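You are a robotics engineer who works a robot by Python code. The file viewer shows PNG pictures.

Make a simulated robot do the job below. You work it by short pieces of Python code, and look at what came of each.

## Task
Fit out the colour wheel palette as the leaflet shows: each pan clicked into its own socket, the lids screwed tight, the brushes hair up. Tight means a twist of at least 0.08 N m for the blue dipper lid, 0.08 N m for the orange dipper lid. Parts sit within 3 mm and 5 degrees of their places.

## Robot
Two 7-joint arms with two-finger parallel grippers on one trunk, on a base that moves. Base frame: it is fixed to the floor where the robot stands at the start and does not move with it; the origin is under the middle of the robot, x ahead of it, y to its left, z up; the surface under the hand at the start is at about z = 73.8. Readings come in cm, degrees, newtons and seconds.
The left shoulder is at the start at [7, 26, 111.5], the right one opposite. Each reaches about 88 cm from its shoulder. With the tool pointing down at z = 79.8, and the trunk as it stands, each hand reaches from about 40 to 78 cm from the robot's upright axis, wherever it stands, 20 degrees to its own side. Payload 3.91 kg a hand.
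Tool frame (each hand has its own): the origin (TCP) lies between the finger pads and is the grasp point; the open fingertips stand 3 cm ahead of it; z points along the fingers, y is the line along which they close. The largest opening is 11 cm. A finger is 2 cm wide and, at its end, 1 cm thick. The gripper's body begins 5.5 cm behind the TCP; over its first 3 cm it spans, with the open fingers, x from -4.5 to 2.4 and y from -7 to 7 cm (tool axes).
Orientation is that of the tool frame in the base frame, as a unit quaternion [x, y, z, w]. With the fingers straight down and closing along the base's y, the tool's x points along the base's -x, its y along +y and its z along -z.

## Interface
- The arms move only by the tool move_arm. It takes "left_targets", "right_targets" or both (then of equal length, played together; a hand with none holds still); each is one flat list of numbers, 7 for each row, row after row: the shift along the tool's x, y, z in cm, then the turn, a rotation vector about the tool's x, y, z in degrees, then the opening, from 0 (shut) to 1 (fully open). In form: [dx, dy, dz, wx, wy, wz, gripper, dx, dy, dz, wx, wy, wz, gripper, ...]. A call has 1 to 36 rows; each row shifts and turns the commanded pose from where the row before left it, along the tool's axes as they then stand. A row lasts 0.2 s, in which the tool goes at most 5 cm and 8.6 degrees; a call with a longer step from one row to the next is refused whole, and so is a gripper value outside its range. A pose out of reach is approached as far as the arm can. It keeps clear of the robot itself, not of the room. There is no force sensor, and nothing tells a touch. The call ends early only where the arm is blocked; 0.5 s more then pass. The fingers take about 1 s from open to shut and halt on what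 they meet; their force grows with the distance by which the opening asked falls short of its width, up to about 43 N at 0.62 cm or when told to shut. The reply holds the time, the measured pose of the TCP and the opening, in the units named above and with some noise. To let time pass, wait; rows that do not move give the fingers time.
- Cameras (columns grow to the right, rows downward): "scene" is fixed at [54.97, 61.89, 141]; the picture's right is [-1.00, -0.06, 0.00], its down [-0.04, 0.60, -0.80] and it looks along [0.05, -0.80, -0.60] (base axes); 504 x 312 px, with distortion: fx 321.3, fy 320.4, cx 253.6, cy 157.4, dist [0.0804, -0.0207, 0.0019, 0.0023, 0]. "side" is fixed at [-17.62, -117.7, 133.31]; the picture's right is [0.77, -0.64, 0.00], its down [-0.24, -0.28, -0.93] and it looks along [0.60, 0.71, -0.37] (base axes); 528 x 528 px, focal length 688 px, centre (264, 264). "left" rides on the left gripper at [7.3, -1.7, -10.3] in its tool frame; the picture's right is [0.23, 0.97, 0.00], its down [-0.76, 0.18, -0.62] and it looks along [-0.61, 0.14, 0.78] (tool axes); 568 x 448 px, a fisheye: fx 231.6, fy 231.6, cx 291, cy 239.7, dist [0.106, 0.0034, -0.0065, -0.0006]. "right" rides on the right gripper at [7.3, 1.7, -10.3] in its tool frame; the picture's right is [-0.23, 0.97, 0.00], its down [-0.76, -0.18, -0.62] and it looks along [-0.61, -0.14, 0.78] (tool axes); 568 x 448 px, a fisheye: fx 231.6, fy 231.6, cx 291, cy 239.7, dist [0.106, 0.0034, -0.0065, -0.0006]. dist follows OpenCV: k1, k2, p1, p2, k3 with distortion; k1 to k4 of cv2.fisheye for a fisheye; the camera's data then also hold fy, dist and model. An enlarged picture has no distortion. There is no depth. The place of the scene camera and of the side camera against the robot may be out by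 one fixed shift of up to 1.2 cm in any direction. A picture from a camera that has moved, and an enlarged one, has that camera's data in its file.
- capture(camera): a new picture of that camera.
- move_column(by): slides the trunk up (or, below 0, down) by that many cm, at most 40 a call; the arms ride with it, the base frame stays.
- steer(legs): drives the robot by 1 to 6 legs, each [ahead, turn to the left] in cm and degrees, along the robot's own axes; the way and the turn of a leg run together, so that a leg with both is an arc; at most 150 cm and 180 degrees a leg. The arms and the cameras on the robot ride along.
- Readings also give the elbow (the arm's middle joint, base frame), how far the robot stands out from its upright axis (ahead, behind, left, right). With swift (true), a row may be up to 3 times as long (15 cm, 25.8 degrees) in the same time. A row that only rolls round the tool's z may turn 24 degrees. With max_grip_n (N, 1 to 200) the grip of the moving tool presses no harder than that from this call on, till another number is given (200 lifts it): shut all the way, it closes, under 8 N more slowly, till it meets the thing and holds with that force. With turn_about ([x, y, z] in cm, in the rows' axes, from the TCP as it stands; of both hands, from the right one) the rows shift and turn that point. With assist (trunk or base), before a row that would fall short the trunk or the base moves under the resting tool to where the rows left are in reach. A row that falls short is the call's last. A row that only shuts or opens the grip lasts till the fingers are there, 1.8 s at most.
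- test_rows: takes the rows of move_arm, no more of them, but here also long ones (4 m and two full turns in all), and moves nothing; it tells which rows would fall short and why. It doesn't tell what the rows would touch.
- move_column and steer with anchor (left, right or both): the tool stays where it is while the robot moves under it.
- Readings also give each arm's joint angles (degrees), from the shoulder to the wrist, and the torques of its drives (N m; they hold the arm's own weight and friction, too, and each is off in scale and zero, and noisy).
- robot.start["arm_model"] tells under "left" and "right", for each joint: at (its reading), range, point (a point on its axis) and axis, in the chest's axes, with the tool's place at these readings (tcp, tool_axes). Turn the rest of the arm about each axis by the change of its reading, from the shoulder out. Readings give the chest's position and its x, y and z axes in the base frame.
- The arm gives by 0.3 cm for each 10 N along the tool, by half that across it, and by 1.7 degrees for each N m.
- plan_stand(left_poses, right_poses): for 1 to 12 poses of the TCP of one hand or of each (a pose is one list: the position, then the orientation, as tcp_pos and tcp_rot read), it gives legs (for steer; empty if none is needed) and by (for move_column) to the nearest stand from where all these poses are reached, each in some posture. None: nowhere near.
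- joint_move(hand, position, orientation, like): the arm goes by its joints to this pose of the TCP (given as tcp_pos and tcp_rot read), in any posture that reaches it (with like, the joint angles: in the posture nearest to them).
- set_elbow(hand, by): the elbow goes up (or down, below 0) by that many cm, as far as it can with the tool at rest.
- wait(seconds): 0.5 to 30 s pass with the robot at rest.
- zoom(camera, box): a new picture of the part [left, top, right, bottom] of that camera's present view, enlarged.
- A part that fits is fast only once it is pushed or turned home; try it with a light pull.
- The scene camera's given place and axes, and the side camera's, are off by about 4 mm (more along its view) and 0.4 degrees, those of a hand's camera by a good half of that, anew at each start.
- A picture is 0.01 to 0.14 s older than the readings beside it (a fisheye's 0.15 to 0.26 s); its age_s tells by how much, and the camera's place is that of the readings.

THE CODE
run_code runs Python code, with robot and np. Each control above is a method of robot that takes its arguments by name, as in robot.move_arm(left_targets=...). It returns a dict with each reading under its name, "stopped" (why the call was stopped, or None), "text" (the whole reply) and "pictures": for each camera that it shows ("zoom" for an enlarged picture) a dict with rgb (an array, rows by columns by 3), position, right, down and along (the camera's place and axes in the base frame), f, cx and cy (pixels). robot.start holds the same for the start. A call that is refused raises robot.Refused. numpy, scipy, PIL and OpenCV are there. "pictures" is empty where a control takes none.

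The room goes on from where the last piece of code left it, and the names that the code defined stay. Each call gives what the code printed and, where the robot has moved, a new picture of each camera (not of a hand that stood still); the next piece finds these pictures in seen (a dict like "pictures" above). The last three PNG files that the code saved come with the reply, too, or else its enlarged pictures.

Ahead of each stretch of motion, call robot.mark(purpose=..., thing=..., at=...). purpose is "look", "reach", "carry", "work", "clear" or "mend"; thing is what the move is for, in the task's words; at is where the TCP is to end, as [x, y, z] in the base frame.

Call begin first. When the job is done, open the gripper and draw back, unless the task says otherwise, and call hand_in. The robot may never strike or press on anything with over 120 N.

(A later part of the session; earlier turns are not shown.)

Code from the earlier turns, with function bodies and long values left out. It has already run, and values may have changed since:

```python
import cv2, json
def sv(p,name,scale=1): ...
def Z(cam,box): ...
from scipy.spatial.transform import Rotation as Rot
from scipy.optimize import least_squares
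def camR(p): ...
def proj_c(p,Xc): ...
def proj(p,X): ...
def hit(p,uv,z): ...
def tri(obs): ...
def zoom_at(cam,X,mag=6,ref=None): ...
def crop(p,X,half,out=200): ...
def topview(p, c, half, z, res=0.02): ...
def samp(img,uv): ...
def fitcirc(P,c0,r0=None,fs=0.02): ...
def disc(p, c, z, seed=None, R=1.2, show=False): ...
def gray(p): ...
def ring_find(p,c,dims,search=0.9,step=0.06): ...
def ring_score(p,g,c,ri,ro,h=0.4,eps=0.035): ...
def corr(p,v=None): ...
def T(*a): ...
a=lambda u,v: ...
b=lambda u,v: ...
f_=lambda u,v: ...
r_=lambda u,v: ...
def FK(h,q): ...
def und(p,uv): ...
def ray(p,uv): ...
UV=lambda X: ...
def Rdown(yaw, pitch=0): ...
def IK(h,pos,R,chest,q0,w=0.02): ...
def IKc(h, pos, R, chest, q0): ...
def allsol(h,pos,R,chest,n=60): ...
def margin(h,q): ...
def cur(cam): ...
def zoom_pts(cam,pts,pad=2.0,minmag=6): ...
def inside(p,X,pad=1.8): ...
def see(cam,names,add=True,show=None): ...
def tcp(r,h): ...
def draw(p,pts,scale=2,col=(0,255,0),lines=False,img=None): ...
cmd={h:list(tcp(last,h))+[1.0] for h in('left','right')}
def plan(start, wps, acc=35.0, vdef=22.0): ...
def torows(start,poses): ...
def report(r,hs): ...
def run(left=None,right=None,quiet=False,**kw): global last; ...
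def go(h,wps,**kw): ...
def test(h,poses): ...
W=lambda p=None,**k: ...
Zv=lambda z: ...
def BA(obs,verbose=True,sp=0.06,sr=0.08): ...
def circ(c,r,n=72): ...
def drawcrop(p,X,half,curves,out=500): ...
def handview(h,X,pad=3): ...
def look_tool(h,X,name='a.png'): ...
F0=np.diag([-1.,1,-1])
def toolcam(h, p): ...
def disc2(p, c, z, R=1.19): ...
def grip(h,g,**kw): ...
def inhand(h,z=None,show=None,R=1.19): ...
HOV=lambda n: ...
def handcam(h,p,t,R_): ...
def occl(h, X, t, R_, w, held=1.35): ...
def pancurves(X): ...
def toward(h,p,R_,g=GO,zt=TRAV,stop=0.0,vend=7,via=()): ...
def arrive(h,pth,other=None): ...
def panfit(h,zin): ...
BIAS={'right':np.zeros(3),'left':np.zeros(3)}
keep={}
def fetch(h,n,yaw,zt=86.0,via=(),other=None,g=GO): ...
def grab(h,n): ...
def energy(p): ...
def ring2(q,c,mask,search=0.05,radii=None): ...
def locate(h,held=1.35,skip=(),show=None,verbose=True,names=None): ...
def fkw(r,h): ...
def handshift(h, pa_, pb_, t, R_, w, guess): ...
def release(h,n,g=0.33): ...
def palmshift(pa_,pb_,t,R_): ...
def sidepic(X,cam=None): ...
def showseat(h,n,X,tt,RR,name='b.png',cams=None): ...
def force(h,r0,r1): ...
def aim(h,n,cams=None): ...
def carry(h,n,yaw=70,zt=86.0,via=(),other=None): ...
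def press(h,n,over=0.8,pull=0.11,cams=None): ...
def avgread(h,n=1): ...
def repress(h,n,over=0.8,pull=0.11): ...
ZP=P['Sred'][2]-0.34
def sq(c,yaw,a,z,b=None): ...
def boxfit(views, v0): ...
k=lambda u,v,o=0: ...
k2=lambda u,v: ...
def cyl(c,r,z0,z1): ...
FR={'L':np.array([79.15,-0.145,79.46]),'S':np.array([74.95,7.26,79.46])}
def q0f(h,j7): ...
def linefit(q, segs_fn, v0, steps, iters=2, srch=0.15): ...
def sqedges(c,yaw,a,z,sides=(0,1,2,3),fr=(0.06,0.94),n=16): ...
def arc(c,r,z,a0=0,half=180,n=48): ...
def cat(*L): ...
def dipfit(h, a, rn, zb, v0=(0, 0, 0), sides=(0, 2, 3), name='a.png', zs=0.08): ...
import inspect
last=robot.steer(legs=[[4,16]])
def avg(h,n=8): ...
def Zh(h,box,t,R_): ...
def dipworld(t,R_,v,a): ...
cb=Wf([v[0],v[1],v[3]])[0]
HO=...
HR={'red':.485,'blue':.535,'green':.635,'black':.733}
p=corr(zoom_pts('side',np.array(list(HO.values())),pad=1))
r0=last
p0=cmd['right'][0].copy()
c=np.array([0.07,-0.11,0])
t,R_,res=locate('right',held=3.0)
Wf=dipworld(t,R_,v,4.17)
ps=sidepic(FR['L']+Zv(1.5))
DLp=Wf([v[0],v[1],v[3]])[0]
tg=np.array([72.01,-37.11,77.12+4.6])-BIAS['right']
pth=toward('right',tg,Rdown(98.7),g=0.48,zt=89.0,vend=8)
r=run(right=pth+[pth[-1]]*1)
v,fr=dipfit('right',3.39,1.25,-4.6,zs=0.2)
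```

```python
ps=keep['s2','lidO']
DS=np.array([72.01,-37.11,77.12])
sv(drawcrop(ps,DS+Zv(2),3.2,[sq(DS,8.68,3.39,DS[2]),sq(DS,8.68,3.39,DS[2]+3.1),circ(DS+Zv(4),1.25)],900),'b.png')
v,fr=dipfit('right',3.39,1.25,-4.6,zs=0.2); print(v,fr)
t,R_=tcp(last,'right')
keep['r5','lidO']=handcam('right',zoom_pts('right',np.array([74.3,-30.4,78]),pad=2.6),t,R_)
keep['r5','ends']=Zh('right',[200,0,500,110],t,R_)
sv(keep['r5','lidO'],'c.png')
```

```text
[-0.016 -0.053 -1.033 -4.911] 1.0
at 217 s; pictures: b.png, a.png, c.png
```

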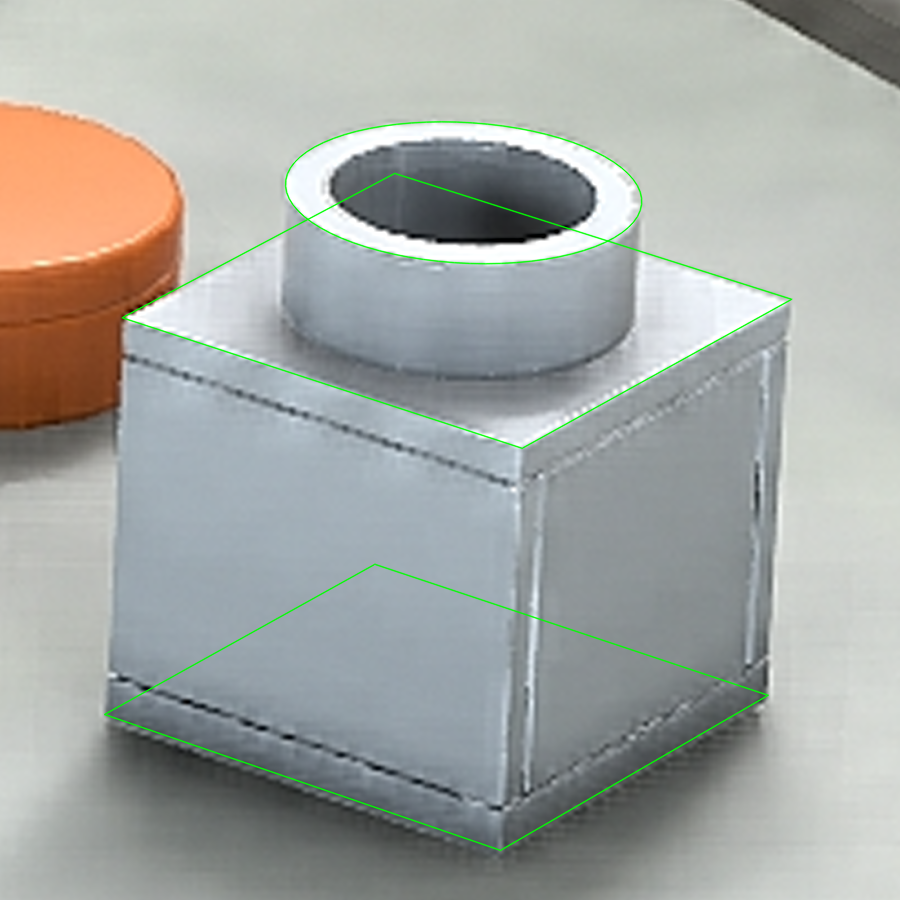

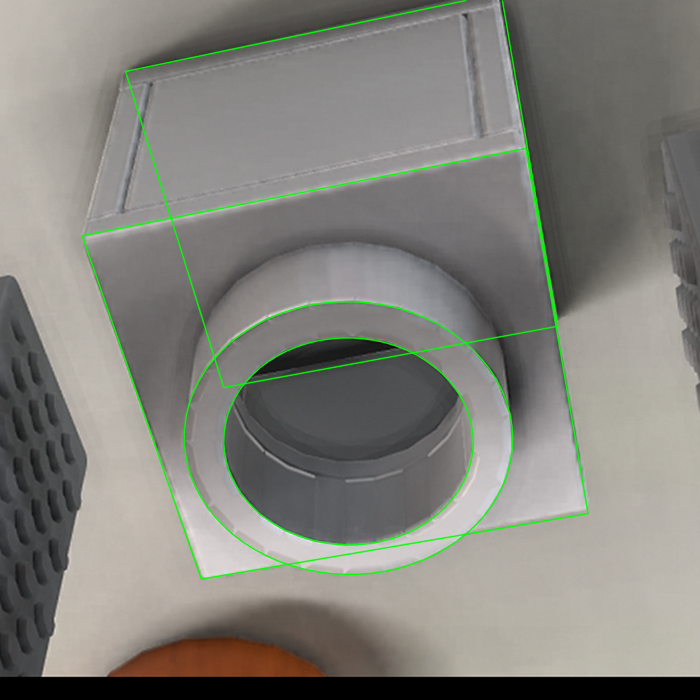

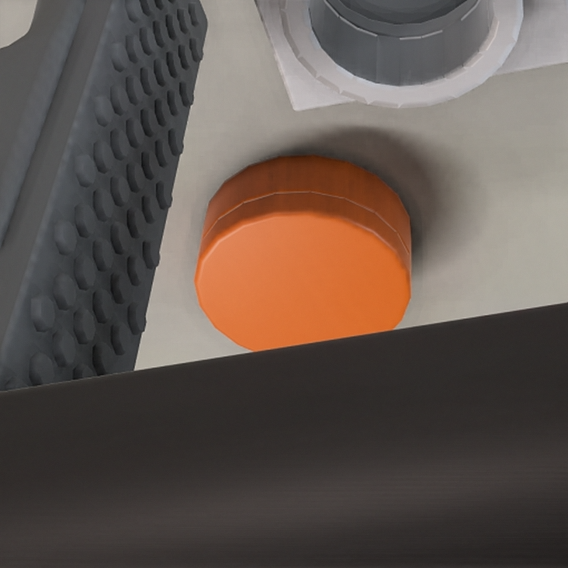

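```python
grip('right',0.0)
v,fr=dipfit('right',3.39,1.25,-4.6,zs=0.15); print(v,fr)
assert 3.1<last['right_grip_width']<3.5 and abs(v[3]+4.65)<0.2
tgt=np.array([FR['S'][0],FR['S'][1],79.46+0.65-v[3]])-Rot.from_euler('z',79.2,degrees=True).apply([v[0],v[1],0])-np.array([-0.1,0.24,0.13])
robot.mark(purpose='carry',thing='small dipper',at=[74.95,7.26,82.9])
p0=cmd['right'][0]
pth=plan(cmd['right'],[W([p0[0],p0[1],89.4],b=3.0,v=14),W([tgt[0],tgt[1],89.4],R=Rdown(79.2),b=3.0),W(tgt+Zv(0.7),v=8),W(tgt,v=2)])
r=arrive('right',pth)
t,R_,res=locate('right',held=2.6)
print(t,t-cmd['right'][0],np.degrees(Rot.from_matrix(R_@cmd['right'][1].T).as_rotvec()))
v,fr=dipfit('right',3.39,1.25,v[3]); print(v,fr)
p=zoom_pts('right',FR['S']+Zv(1),pad=3.8); q=handcam('right',p,t,R_)
sv(drawcrop(q,FR['S']+Zv(1),3.8,[sq(FR['S'],-10.8,3.53,79.46),sq(FR['S'],-10.8,4.27,79.46)],900),'b.png')
Wf=dipworld(t,R_,v,3.39); cb=Wf([v[0],v[1],v[3]])[0]; print('err',cb-FR['S'])
ps=sidepic(FR['S']+Zv(1.5))
sv(drawcrop(ps,FR['S']+Zv(1.5),3.6,[Wf(sq(v,0,3.39,v[3])),Wf(sq(v,0,3.39,v[3]+3.1)),sq(FR['S'],-10.8,3.53,79.46),sq(FR['S'],-10.8,4.27,79.46)],1000),'c.png')
```

```text
right t 217.8 tcp [ 71.96 -37.15  81.68] err [-0.13  0.16  0.08] rot [ 0.   0.  -0.1] w 3.3 
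   q [92.5, 52.4, -122.7, 112.6, -60.8, -9.8, 52.2] tau [16.35, -0.84, 8.3, 0.35, -0.05, 0.21, -0.09] chest z 120.76
[ 0.014 -0.02  -0.804 -4.675] 0.875
right t 222.1 tcp [74.81  7.37 84.92] err [-0.217  0.36   0.265] rot [ 0.25  0.06 -0.07] w 3.3 
   q [91.8, -13.6, -115.0, 75.0, -65.5, 8.0, 104.5] tau [21.33, 0.5, 8.34, -1.62, -0.13, 0.23, -0.04] chest z 120.76
locate [ 0.017  0.023 -0.003  0.002 -0.001  0.003] {'pink': 0.0}
[74.827  7.393 84.917] [-0.2    0.384  0.262] [ 0.251  0.057 -0.07 ]
[ 0.03  -0.02  -0.253 -4.692] 0.875
err [-0.102  0.179  0.765]
at 222 s; pictures: scene, right, side, a.png, b.png, c.png
```

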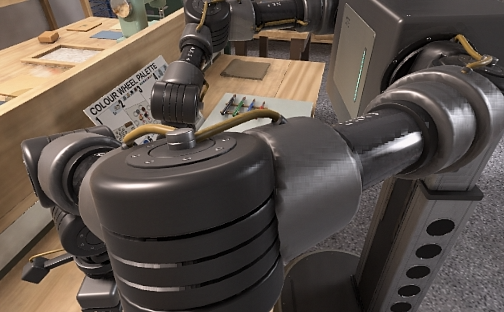

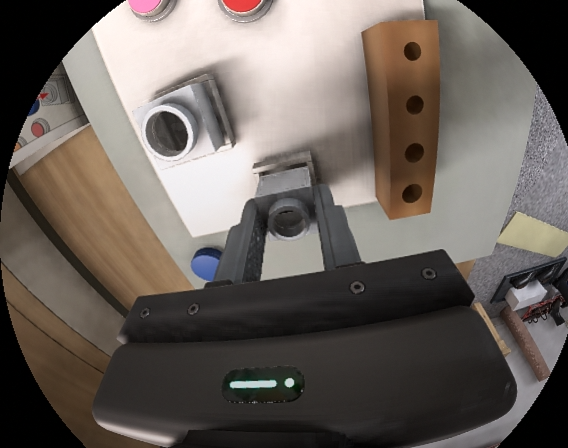

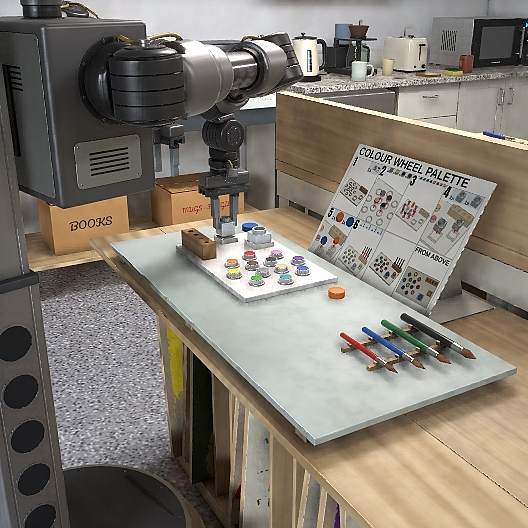

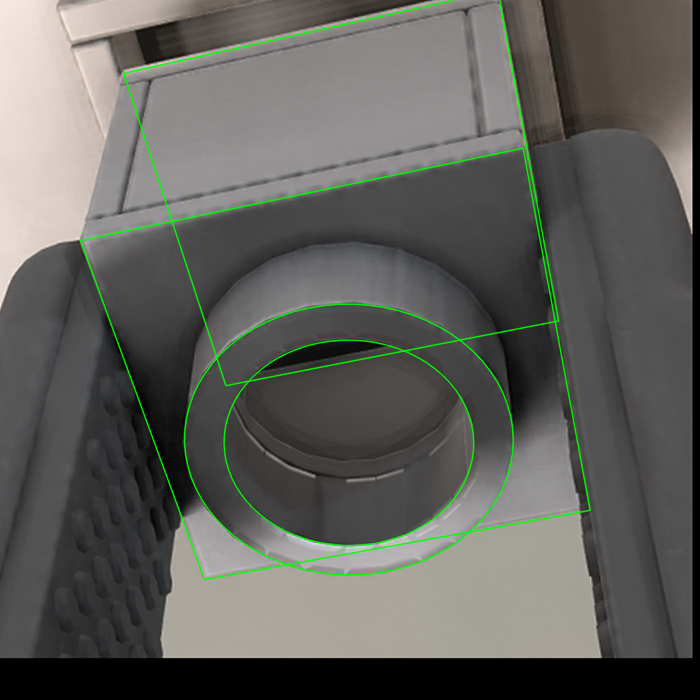

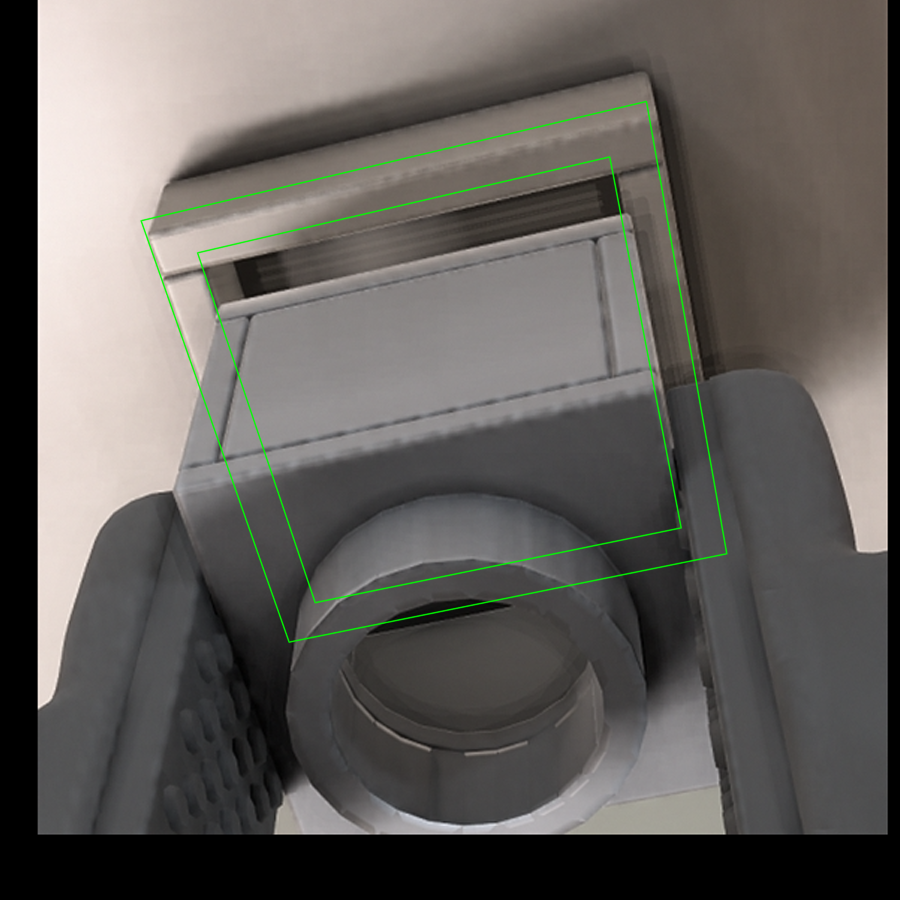

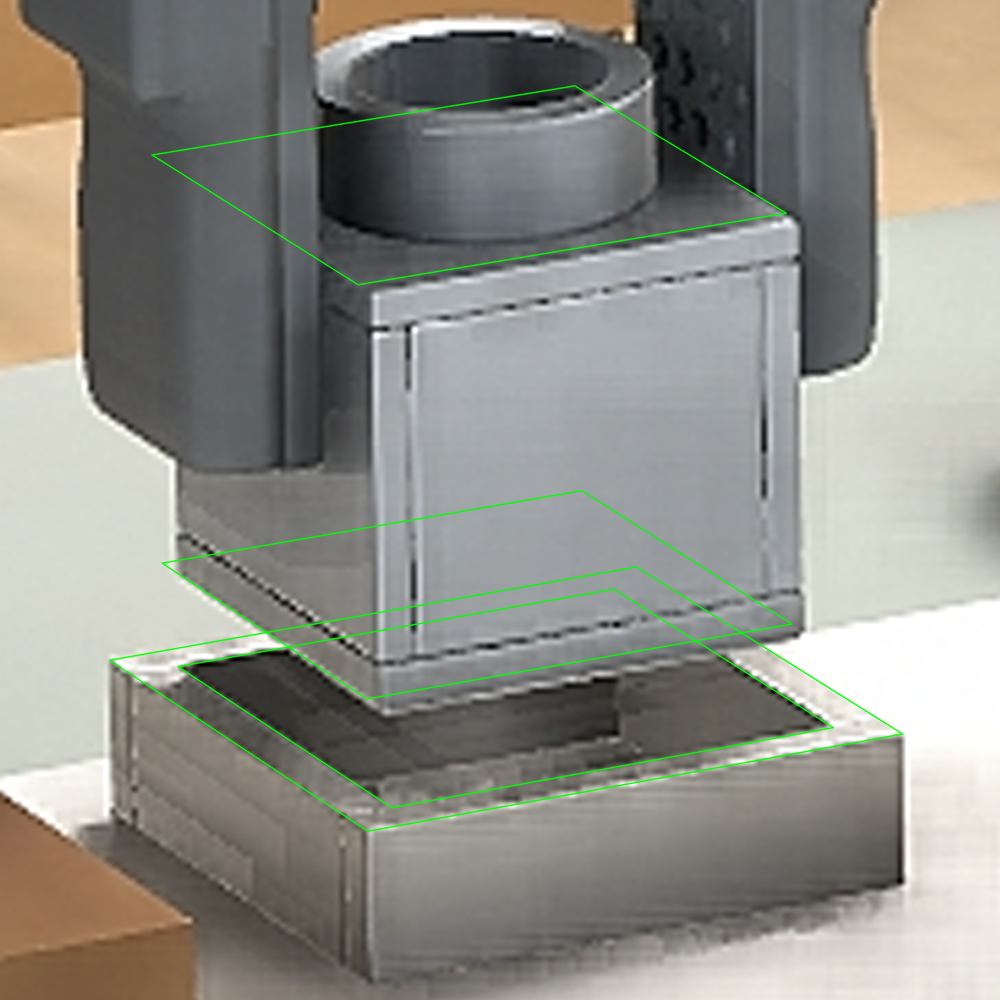

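```python
def lg(p):
    if 'LG' not in p: p['LG']=cv2.GaussianBlur(np.log(np.asarray(p['rgb']).astype(np.float32)+15),(0,0),0.9)
    return p['LG']
def edgefit(items,v0,steps,srch=0.25,iters=4,sig=0.012,verbose=True):
    # items: (picture, cam(v), segs(v)->X,N[,T], weight)
    v=np.array(v0,float); v0=v.copy()
    def sg(fn,w):
        o=fn(w); return (o[0],o[1],np.cross(o[1],[0,0,1.])) if len(o)==2 else o
    for it in range(iters):
        obs=[]
        for p,cam,fn,wt0 in items:
            q=cam(v); Xs,Ns,Ts=sg(fn,v); ts=np.arange(-srch,srch+1e-6,0.005)
            uv=proj(q,(Xs[:,None]+Ns[:,None]*ts[None,:,None]).reshape(-1,3)).reshape(len(Xs),-1,2)
            H,Wd=p['rgb'].shape[:2]; ok=((uv>2).all(2)&(uv[...,0]<Wd-2)&(uv[...,1]<H-2)).all(1)
            S_=samp(lg(p),uv)
            G=np.linalg.norm(S_[:,4:]-S_[:,:-4],axis=2)*np.exp(-0.5*(ts[2:-2]/srch)**2)
            E=proj(q,Xs+Ns*ts[2+G.argmax(1)][:,None]); wt=np.minimum(G.max(1)/np.median(G.max(1)),1)*ok*wt0
            obs.append((E,wt))
        def parts(w):
            o=[]
            for (p,cam,fn,_),(E,wt) in zip(items,obs):
                q=cam(w); X1,N1,T1=sg(fn,w); D=ray(q,E); nn=np.cross(D,T1); nn/=np.linalg.norm(nn,axis=1)[:,None]
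                o.append(wt*np.einsum('ij,ij->i',X1-q['position'],nn)/sig)
            return o
        s=least_squares(lambda w:np.r_[np.concatenate(parts(w)),3*(w-v0)/steps],v,loss='cauchy',f_scale=1.0); v=s.x; srch=max(srch*0.55,0.05)
    if verbose: print('edgefit',v,[round(float(np.mean(np.abs(o)<2)),2) for o in parts(v)])
    return v
def vedges(c,yaw,a,z0,z1,corners,camp,n=12):
    C=sq(c,yaw,a,0); X=np.vstack([C[i]+np.outer(np.linspace(z0,z1,n),[0,0,1]) for i in corners])
    N=np.cross(X-camp,[0,0,1.]); N/=np.linalg.norm(N,axis=1)[:,None]
    return X,N,np.tile([0,0,1.],(len(X),1))
def full(o): return (o[0],o[1],np.cross(o[1],[0,0,1.])) if len(o)==2 else o
def cat3(*L):
    L=[full(l) for l in L]; return tuple(np.vstack([l[i] for l in L]) for i in range(3))
t0,R0=tcp(last,'right')
pose=lambda w:(t0+w[:3],Rot.from_rotvec(np.radians(w[3:6])).as_matrix()@R0)
pS=p; pL=zoom_pts('right',FR['L']+Zv(1.5),pad=4)
hc=lambda pp:(lambda w:handcam('right',pp,*pose(w)))
def tw(w,o):
    t_,Rw=pose(w); M=Rw@F0.T; o=full(o); return t_+o[0]@M.T,o[1]@M.T,o[2]@M.T
campT=F0@R0.T@(ps['position']-t0)
items=[(pS,hc(pS),lambda w:cat(sqedges(FR['S'],-10.8,3.53,79.46,(0,)),sqedges(FR['S'],-10.8,4.27,79.46,(3,),(0.6,0.97)),sqedges(FR['S'],-10.8,4.27,79.46,(1,),(0.02,0.2),6),sqedges(FR['S'],-10.8,4.27,ZP,(0,))),1),
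 (pL,hc(pL),lambda w:cat(arc(DLp,1.35,ZP+4.0),arc(DLp,1.65,ZP+4.0),sqedges(DLp,-10.8,4.17,ZP+3.1,(1,2))),0.5),
 (ps,lambda w:ps,lambda w:tw(w,cat3(sqedges(v,0,3.39,v[3],(3,)),sqedges(v,0,3.39,v[3],(2,)),arc(v,0.95,v[3]+4.0))),0.7)]
w=edgefit(items,np.r_[0.03,-0.1,-0.04,0,0,0],np.array([.2,.2,.15,.1,.1,.15]),srch=0.15)
t,R_=pose(w); print(t,t-cmd['right'][0])
Wf=dipworld(t,R_,v,3.39); cb=Wf([v[0],v[1],v[3]])[0]; print('err',cb-FR['S'])
sv(drawcrop(handcam('right',pL,t,R_),FR['L']+Zv(2),3.8,[sq(FR['L'],-10.8,5.05,79.46),sq(DLp,-10.8,4.17,ZP+3.1),circ(DLp+Zv(4),1.65)],800),'a.png')
sv(drawcrop(handcam('right',pS,t,R_),FR['S']+Zv(1),3.8,[sq(FR['S'],-10.8,3.53,79.46),sq(FR['S'],-10.8,4.27,79.46)],900),'b.png')
sv(drawcrop(ps,FR['S']+Zv(1.5),3.6,[Wf(sq(v,0,3.39,v[3])),Wf(sq(v,0,3.39,v[3]+3.1)),sq(FR['S'],-10.8,3.53,79.46),sq(FR['S'],-10.8,4.27,79.46)],1000),'c.png')
```

```text
edgefit [ 0.009 -0.102 -0.052 -0.008 -0.524  0.039] [1.0, 1.0, 1.0]
[74.819  7.268 84.868] [-0.208  0.258  0.213]
err [-0.067  0.053  0.717]
at 222 s; pictures: a.png, b.png, c.png
```

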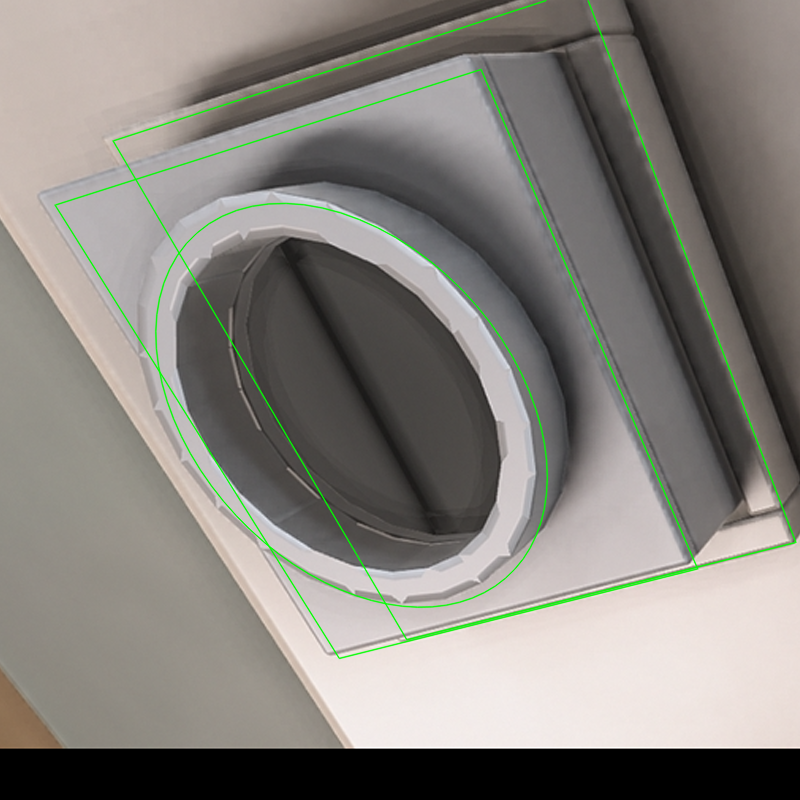

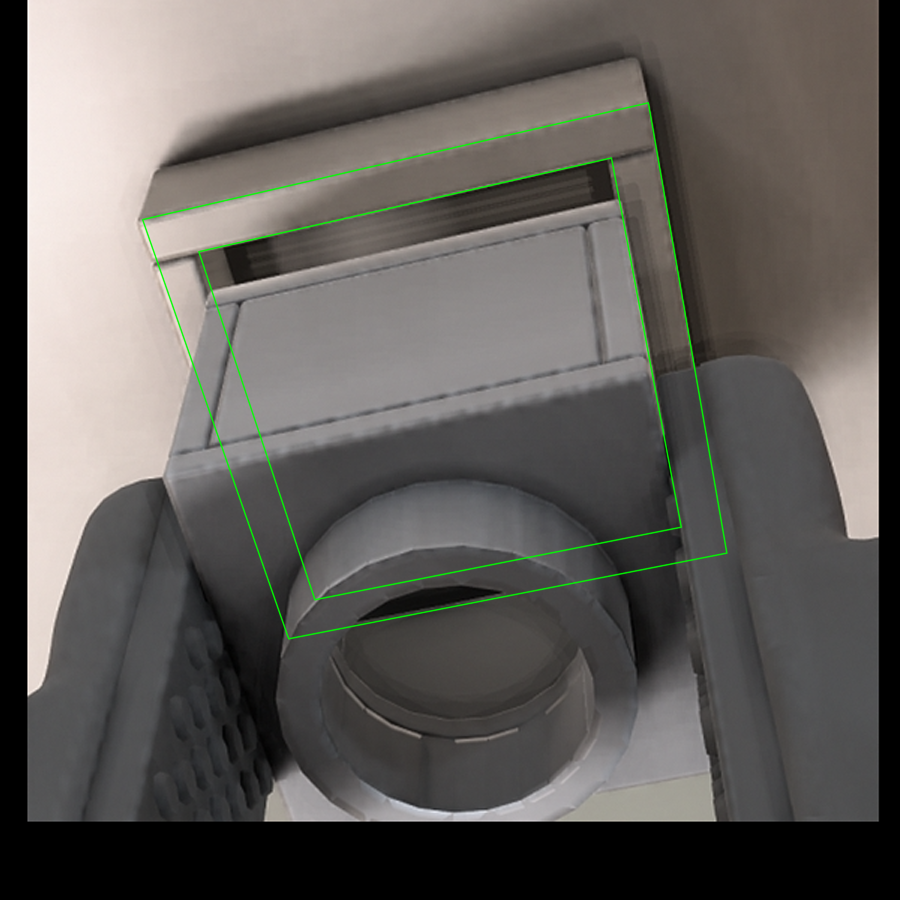

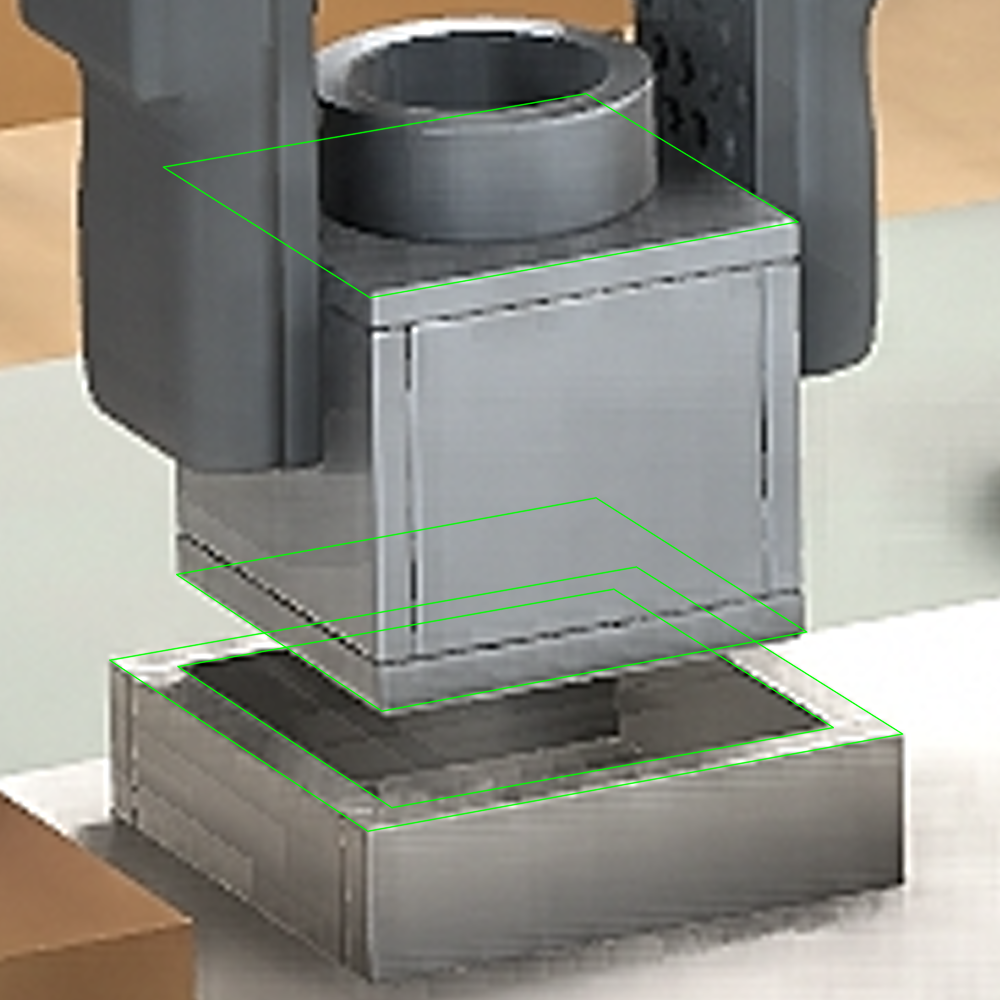

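```python
src=inspect.getsource(edgefit).replace("s=least_squares(lambda w:np.r_[np.concatenate(parts(w)),3*(w-v0)/steps],v,loss='cauchy',f_scale=1.0)","rob=lambda x:np.sign(x)*np.sqrt(np.log1p(x*x)); s=least_squares(lambda w:np.r_[rob(np.concatenate(parts(w))),2*(w-v0)/steps],v)")
exec(src)
w=edgefit([items[0],items[2]],np.r_[0.03,-0.1,-0.04,0,0,0],np.array([.2,.2,.15,.1,.1,.15]),srch=0.15)
t,R_=pose(w); print(t,t-cmd['right'][0])
Wf=dipworld(t,R_,v,3.39); cb=Wf([v[0],v[1],v[3]])[0]; print('err',cb-FR['S'])
sv(drawcrop(handcam('right',pL,t,R_),FR['L']+Zv(2),3.8,[sq(FR['L'],-10.8,5.05,79.46),sq(DLp,-10.8,4.17,ZP+3.1),circ(DLp+Zv(4),1.65)],800),'a.png')
psL=sidepic(FR['L']+Zv(1.5))
sv(drawcrop(psL,FR['L']+Zv(1.0),4,[sq(DLp,-10.8,4.17,ZP+3.1),sq(FR['L'],-10.8,5.05,79.46),circ(DLp+Zv(4),1.65)],1000),'b.png')
sv(drawcrop(handcam('right',pS,t,R_),FR['S']+Zv(1),3.8,[sq(FR['S'],-10.8,3.53,79.46),sq(FR['S'],-10.8,4.27,79.46)],900),'c.png')
```

```text
edgefit [ 0.054 -0.102 -0.054 -0.015 -0.04   0.034] [1.0, 1.0]
[74.864  7.268 84.866] [-0.163  0.258  0.211]
err [-0.062  0.052  0.714]
at 222 s; pictures: a.png, b.png, c.png
```

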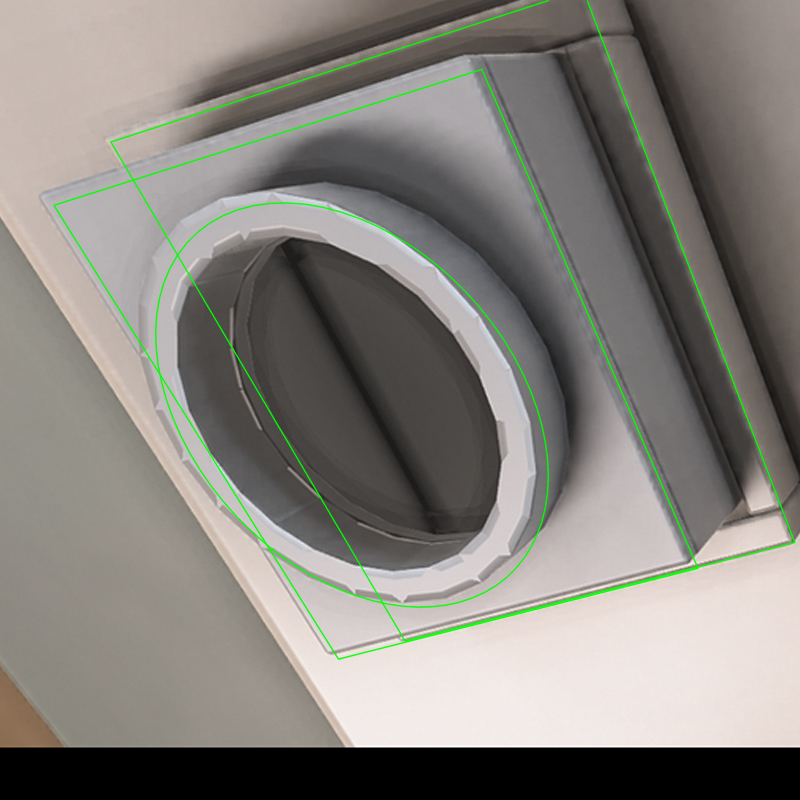

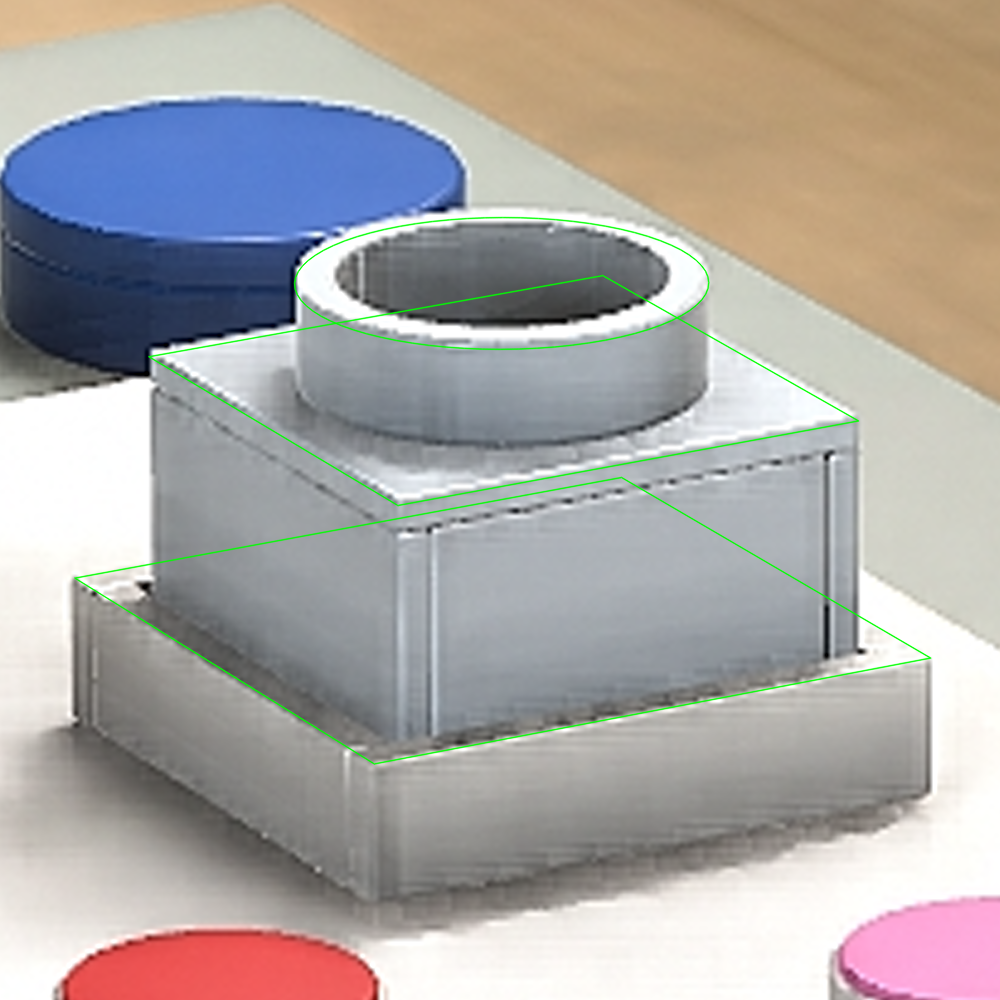

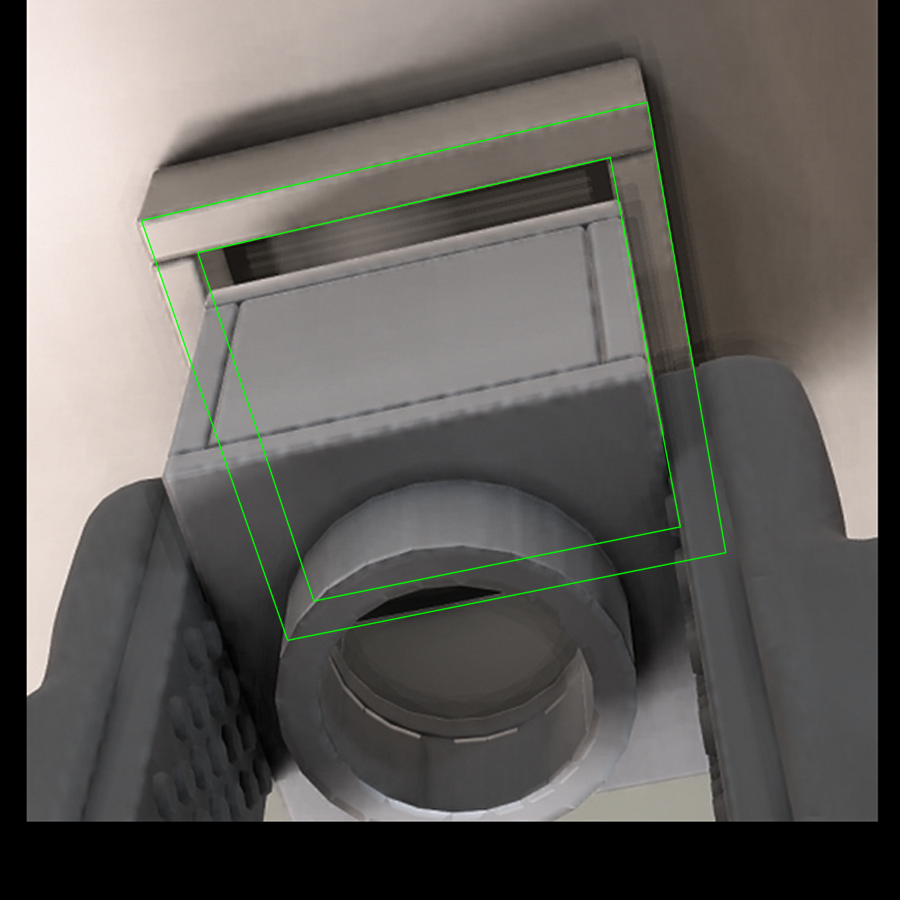

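```python
keep['r6','holes']=handcam('right',zoom_pts('right',np.array(list(HO.values())),pad=2),t,R_)
r0=last; pa=ps
p0=cmd['right'][0].copy(); c=np.array([0.05,-0.055,0])
robot.mark(purpose='carry',thing='small dipper',at=[float(x) for x in p0+c-Zv(2.1)])
pth=plan(cmd['right'],[W(p0+c-Zv(0.3),v=1.5,b=0.2),W(p0+c-Zv(2.1),v=2.0)])
r=run(right=pth+[pth[-1]]*2)
print('force',force('right',r0,r))
v,fr=dipfit('right',3.39,1.25,v[3],zs=0.3); print(v,fr)
ps=sidepic(FR['S']+Zv(1.5))
sv(drawcrop(ps,FR['S']+Zv(1.0),4,[sq(FR['S'],-10.8,3.39,ZP+3.1),sq(FR['S'],-10.8,4.27,79.46),circ([*FR['S'][:2],ZP+4],1.25)],1000),'b.png')
```

```text
right t 224.0 tcp [74.98  7.25 82.96] err [-0.097  0.295  0.405] rot [ 0.16 -0.02 -0.07] w 3.3 
   q [89.7, -14.1, -116.3, 72.9, -64.6, 7.0, 103.3] tau [18.54, -0.98, 7.05, -0.86, -0.08, 0.38, -0.1] chest z 120.77
force [-1.236  0.491 -6.268]
[ 0.054 -0.018 -0.293 -4.722] 0.9166666666666666
at 224 s; pictures: scene, right, side, a.png, b.png
```

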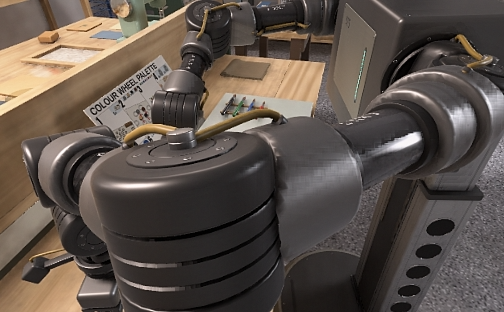

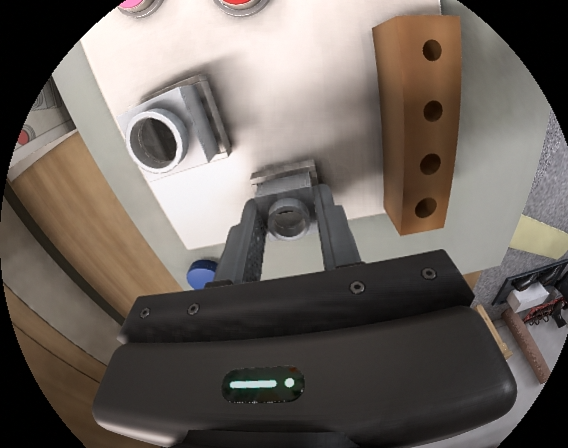

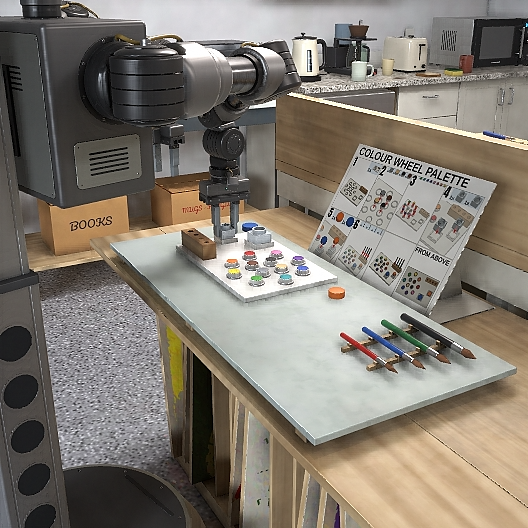

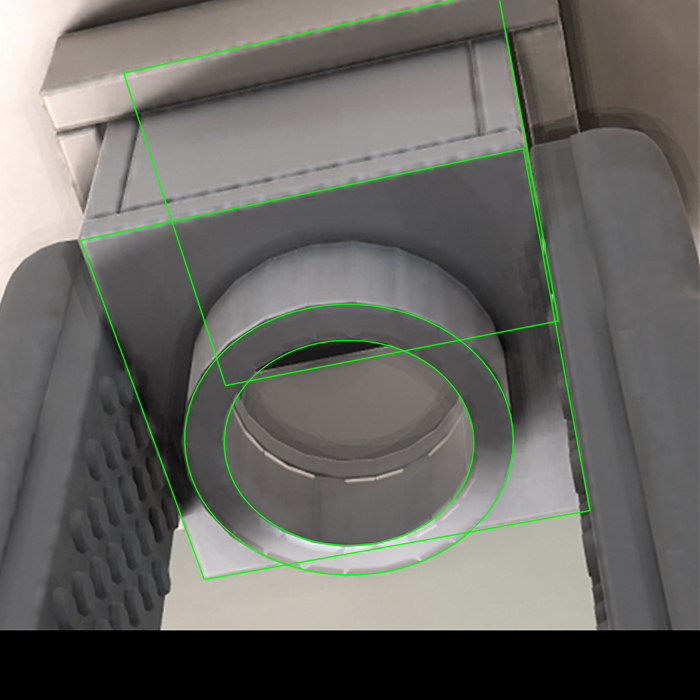

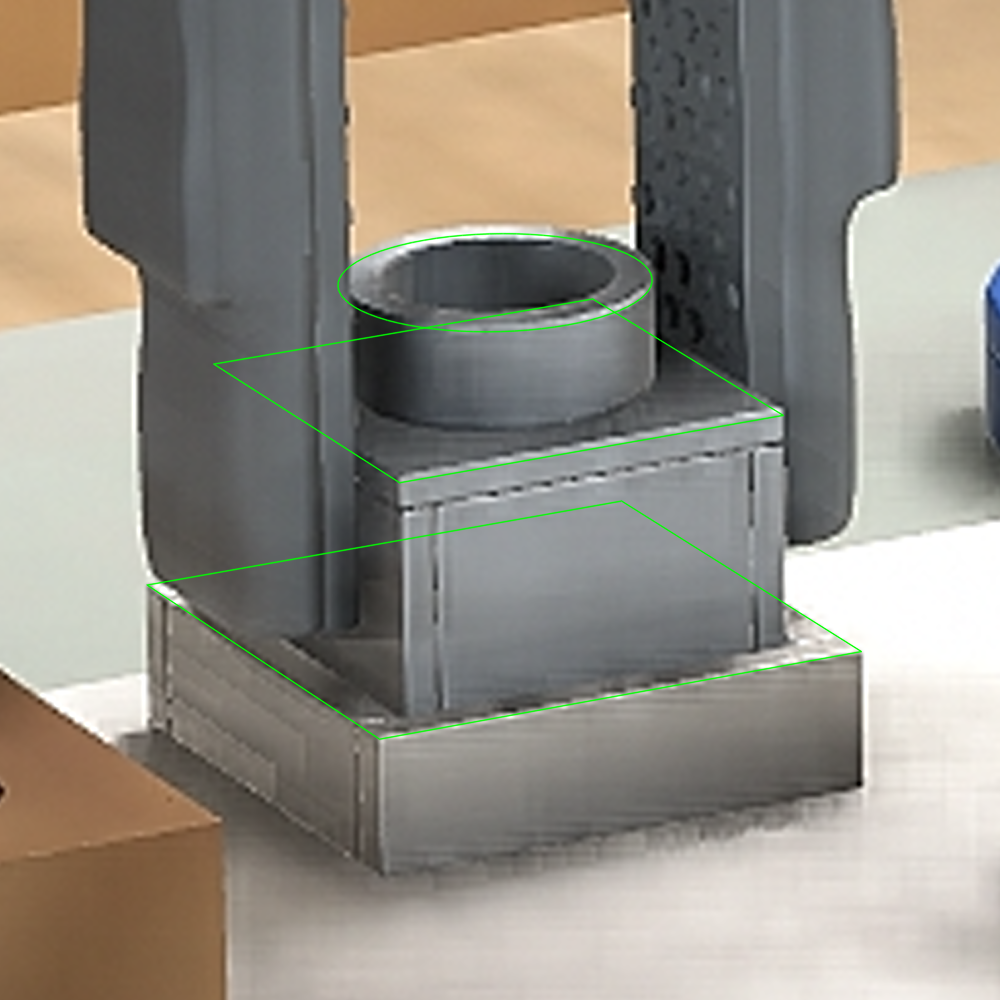

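```python
def cyl(c,r,z0,z1,camp,bev=0.0,nb=24):
    a0=np.degrees(np.arctan2(camp[1]-c[1],camp[0]-c[0]))
    far=arc(c,r-bev,z1,a0+180,75,nb); near=arc(c,r,z0,a0,70,nb)
    d=np.hypot(camp[0]-c[0],camp[1]-c[1]); L=[far,near]
    if d>r*1.5:
        b=np.degrees(np.arccos(r/d))
        for s_ in(-1,1):
            u=np.array([np.cos(np.radians(a0+s_*b)),np.sin(np.radians(a0+s_*b)),0])
            X=np.r_[c[0],c[1],0]+u*r+np.outer(np.linspace(z0+0.15,z1-0.15,8),[0,0,1]); L.append((X,np.tile(u,(8,1)),np.tile([0,0,1.],(8,1))))
    return cat3(*L)
psO=sidepic([74.3,-30.4,77.8]); qO=keep['r5','lidO']
vO=edgefit([(psO,lambda w:psO,lambda w:cyl(w,w[2],77.13,w[3],psO['position']),1)],[74.3,-30.4,1.62,78.4],np.array([.5,.5,.2,.3]),srch=0.35,iters=5)
sv(drawcrop(psO,[vO[0],vO[1],77.8],2.6,[circ([vO[0],vO[1],77.13],vO[2]),circ([vO[0],vO[1],vO[3]],vO[2])],700),'a.png')
psB=keep['s1','lidB']; qb=keep['l1','lidB']
vB=edgefit([(psB,lambda w:psB,lambda w:cyl(w,w[2],77.15,w[3],psB['position']),1),(qb,lambda w:qb,lambda w:cyl(w,w[2],77.15,w[3],qb['position']),1)],[86.85,12.8,2.02,78.4],np.array([.5,.5,.2,.3]),srch=0.25,iters=5)
sv(drawcrop(psB,[vB[0],vB[1],77.8],2.9,[circ([vB[0],vB[1],77.15],vB[2]),circ([vB[0],vB[1],vB[3]],vB[2])],700),'b.png')
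sv(drawcrop(qb,[vB[0],vB[1],77.8],2.9,[circ([vB[0],vB[1],77.15],vB[2]),circ([vB[0],vB[1],vB[3]],vB[2])],700),'c.png')
p0=cmd['right'][0]
print(test('right',[[p0+Zv(6),Rdown(79.2),.4],[np.array([74.3,-30.4,88]),Rdown(210),.5],[np.array([74.3,-30.4,80.3]),Rdown(210),.5],[np.array([74.3,-30.4,88]),Rdown(210),.5],[np.array([75,7.2,88]),Rdown(342),.5],[np.array([75,7.2,84.6]),Rdown(342),.5],[np.array([75,7.2,84.6]),Rdown(182),.5],[np.array([75,7.2,84.6]),Rdown(22),.5]]))
```

```text
edgefit [ 73.945 -30.437   1.633  78.378] [1.0]
edgefit [86.813 12.869  2.028 78.331] [0.73, 0.92]
every row is in reach
at 224 s; pictures: scene, side, a.png, b.png, c.png
```

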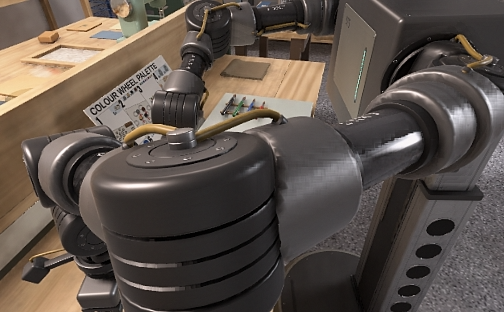

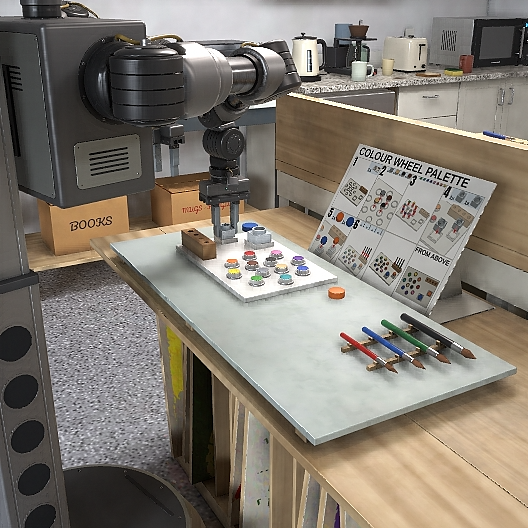

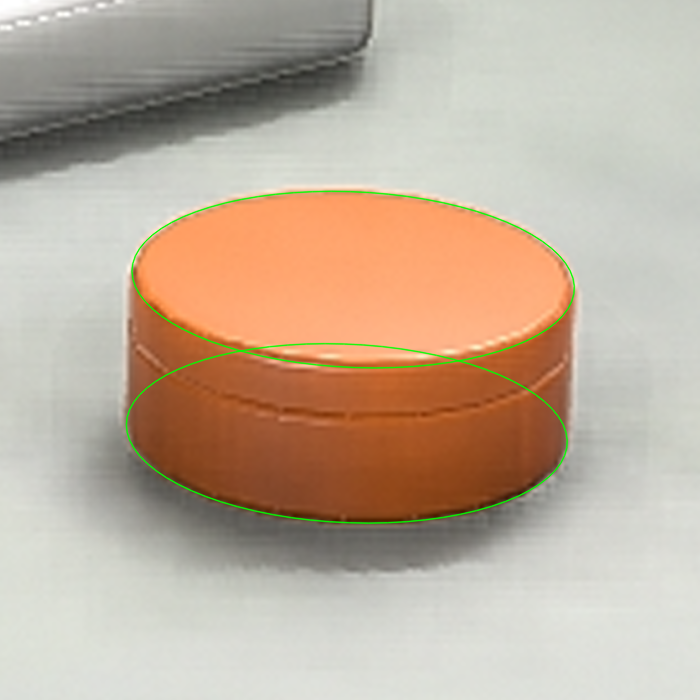

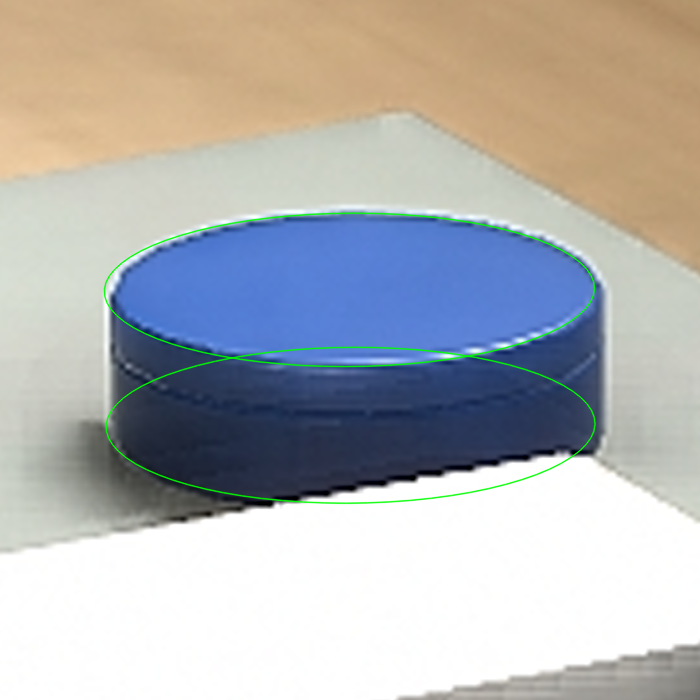

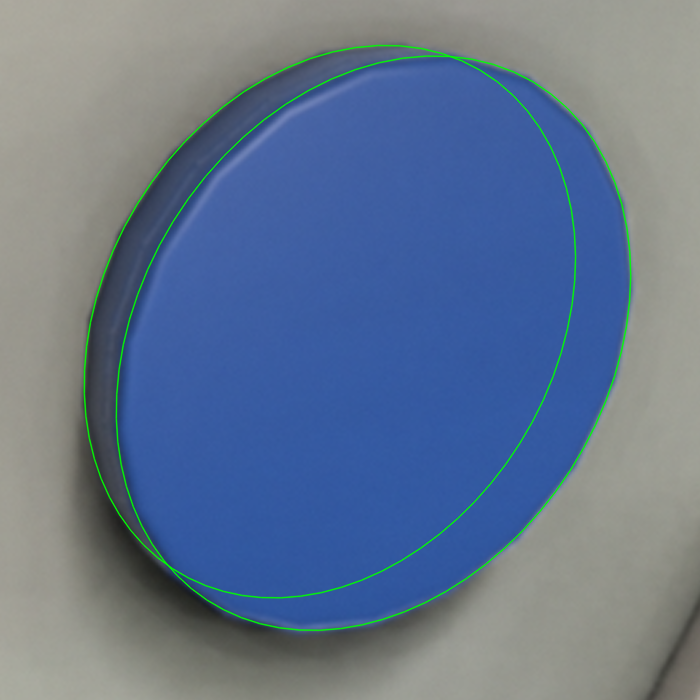

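```python
robot.mark(purpose='clear',thing='small dipper',at=[75.0,7.2,88.5])
grip('right',0.44,quiet=True)
LO=np.array([73.95,-30.44,77.13]); LB=np.array([86.85,12.85,77.15])
tg=LO+Zv(3+0.9)-BIAS['right']
robot.mark(purpose='reach',thing='orange lid',at=[float(x) for x in LO+Zv(3.25)])
p0=cmd['right'][0]
pth=plan(cmd['right'],[W([p0[0],p0[1],88.3],b=2.0,v=14),W([tg[0],tg[1],88.0],R=Rdown(210),g=0.46,b=3.2,v=26),W(tg+Zv(0.6),v=9),W(tg,v=2.2)])
r=arrive('right',pth)
def lidfit(h,rl,zb,v0=(0,0),name='a.png',H=1.24,zs=0.15):
    p=zoom_pts(h,cmd[h][0]+cmd[h][1]@np.array([0,0,-zb-0.6]),pad=rl*1.45); q=toolcam(h,p)
    a0=np.degrees(np.arctan2(q['position'][1],q['position'][0]))
    fn=lambda w:cat3(arc(w,rl-0.02,w[2]+H-0.02,a0+180,55,24),arc(w,rl,w[2],a0,50,24),arc(w,rl,w[2]+H-0.4,a0,50,24))
    fn2=lambda w:cat3(fn(w),arc(w,rl-0.02,w[2]+H-0.02,a0+100,20,10),arc(w,rl-0.02,w[2]+H-0.02,a0-100,20,10))
    w=edgefit([(q,lambda w:q,fn2,1)],np.r_[v0,zb],np.array([.4,.4,zs]),srch=0.2,iters=4)
    sv(drawcrop(q,np.r_[w[:2],w[2]+0.6],rl*1.45,[circ(w,rl),circ(w+Zv(H),rl),circ(w+Zv(H-0.4),rl)],800),name)
    return w
w=lidfit('right',1.63,-3.9)
t,R_=tcp(last,'right'); ps=sidepic(LO+Zv(1.5))
tips=lambda t,R_,wd:[np.array([[-1,s*wd/2,3],[1,s*wd/2,3],[1,s*(wd/2+1),3],[-1,s*(wd/2+1),3]])@R_.T+t for s in(-1,1)]
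sv(drawcrop(ps,LO+Zv(1.5),4.5,tips(t,R_,last['right_grip_width'])+[circ(LO,1.63)],900),'b.png')
```

```text
right t 230.1 tcp [ 74.05 -30.41  81.02] err [0.02 0.23 0.11] rot [0.27 0.31 0.16] w 4.98 
   q [91.5, 40.9, -123.4, 109.3, -58.7, -8.6, -51.0] tau [19.09, 0.67, 8.12, 0.17, -0.16, 0.07, -0.02] chest z 120.9
edgefit [-0.149  0.104 -3.82 ] [1.0]
at 230 s; pictures: scene, right, side, a.png, b.png
```

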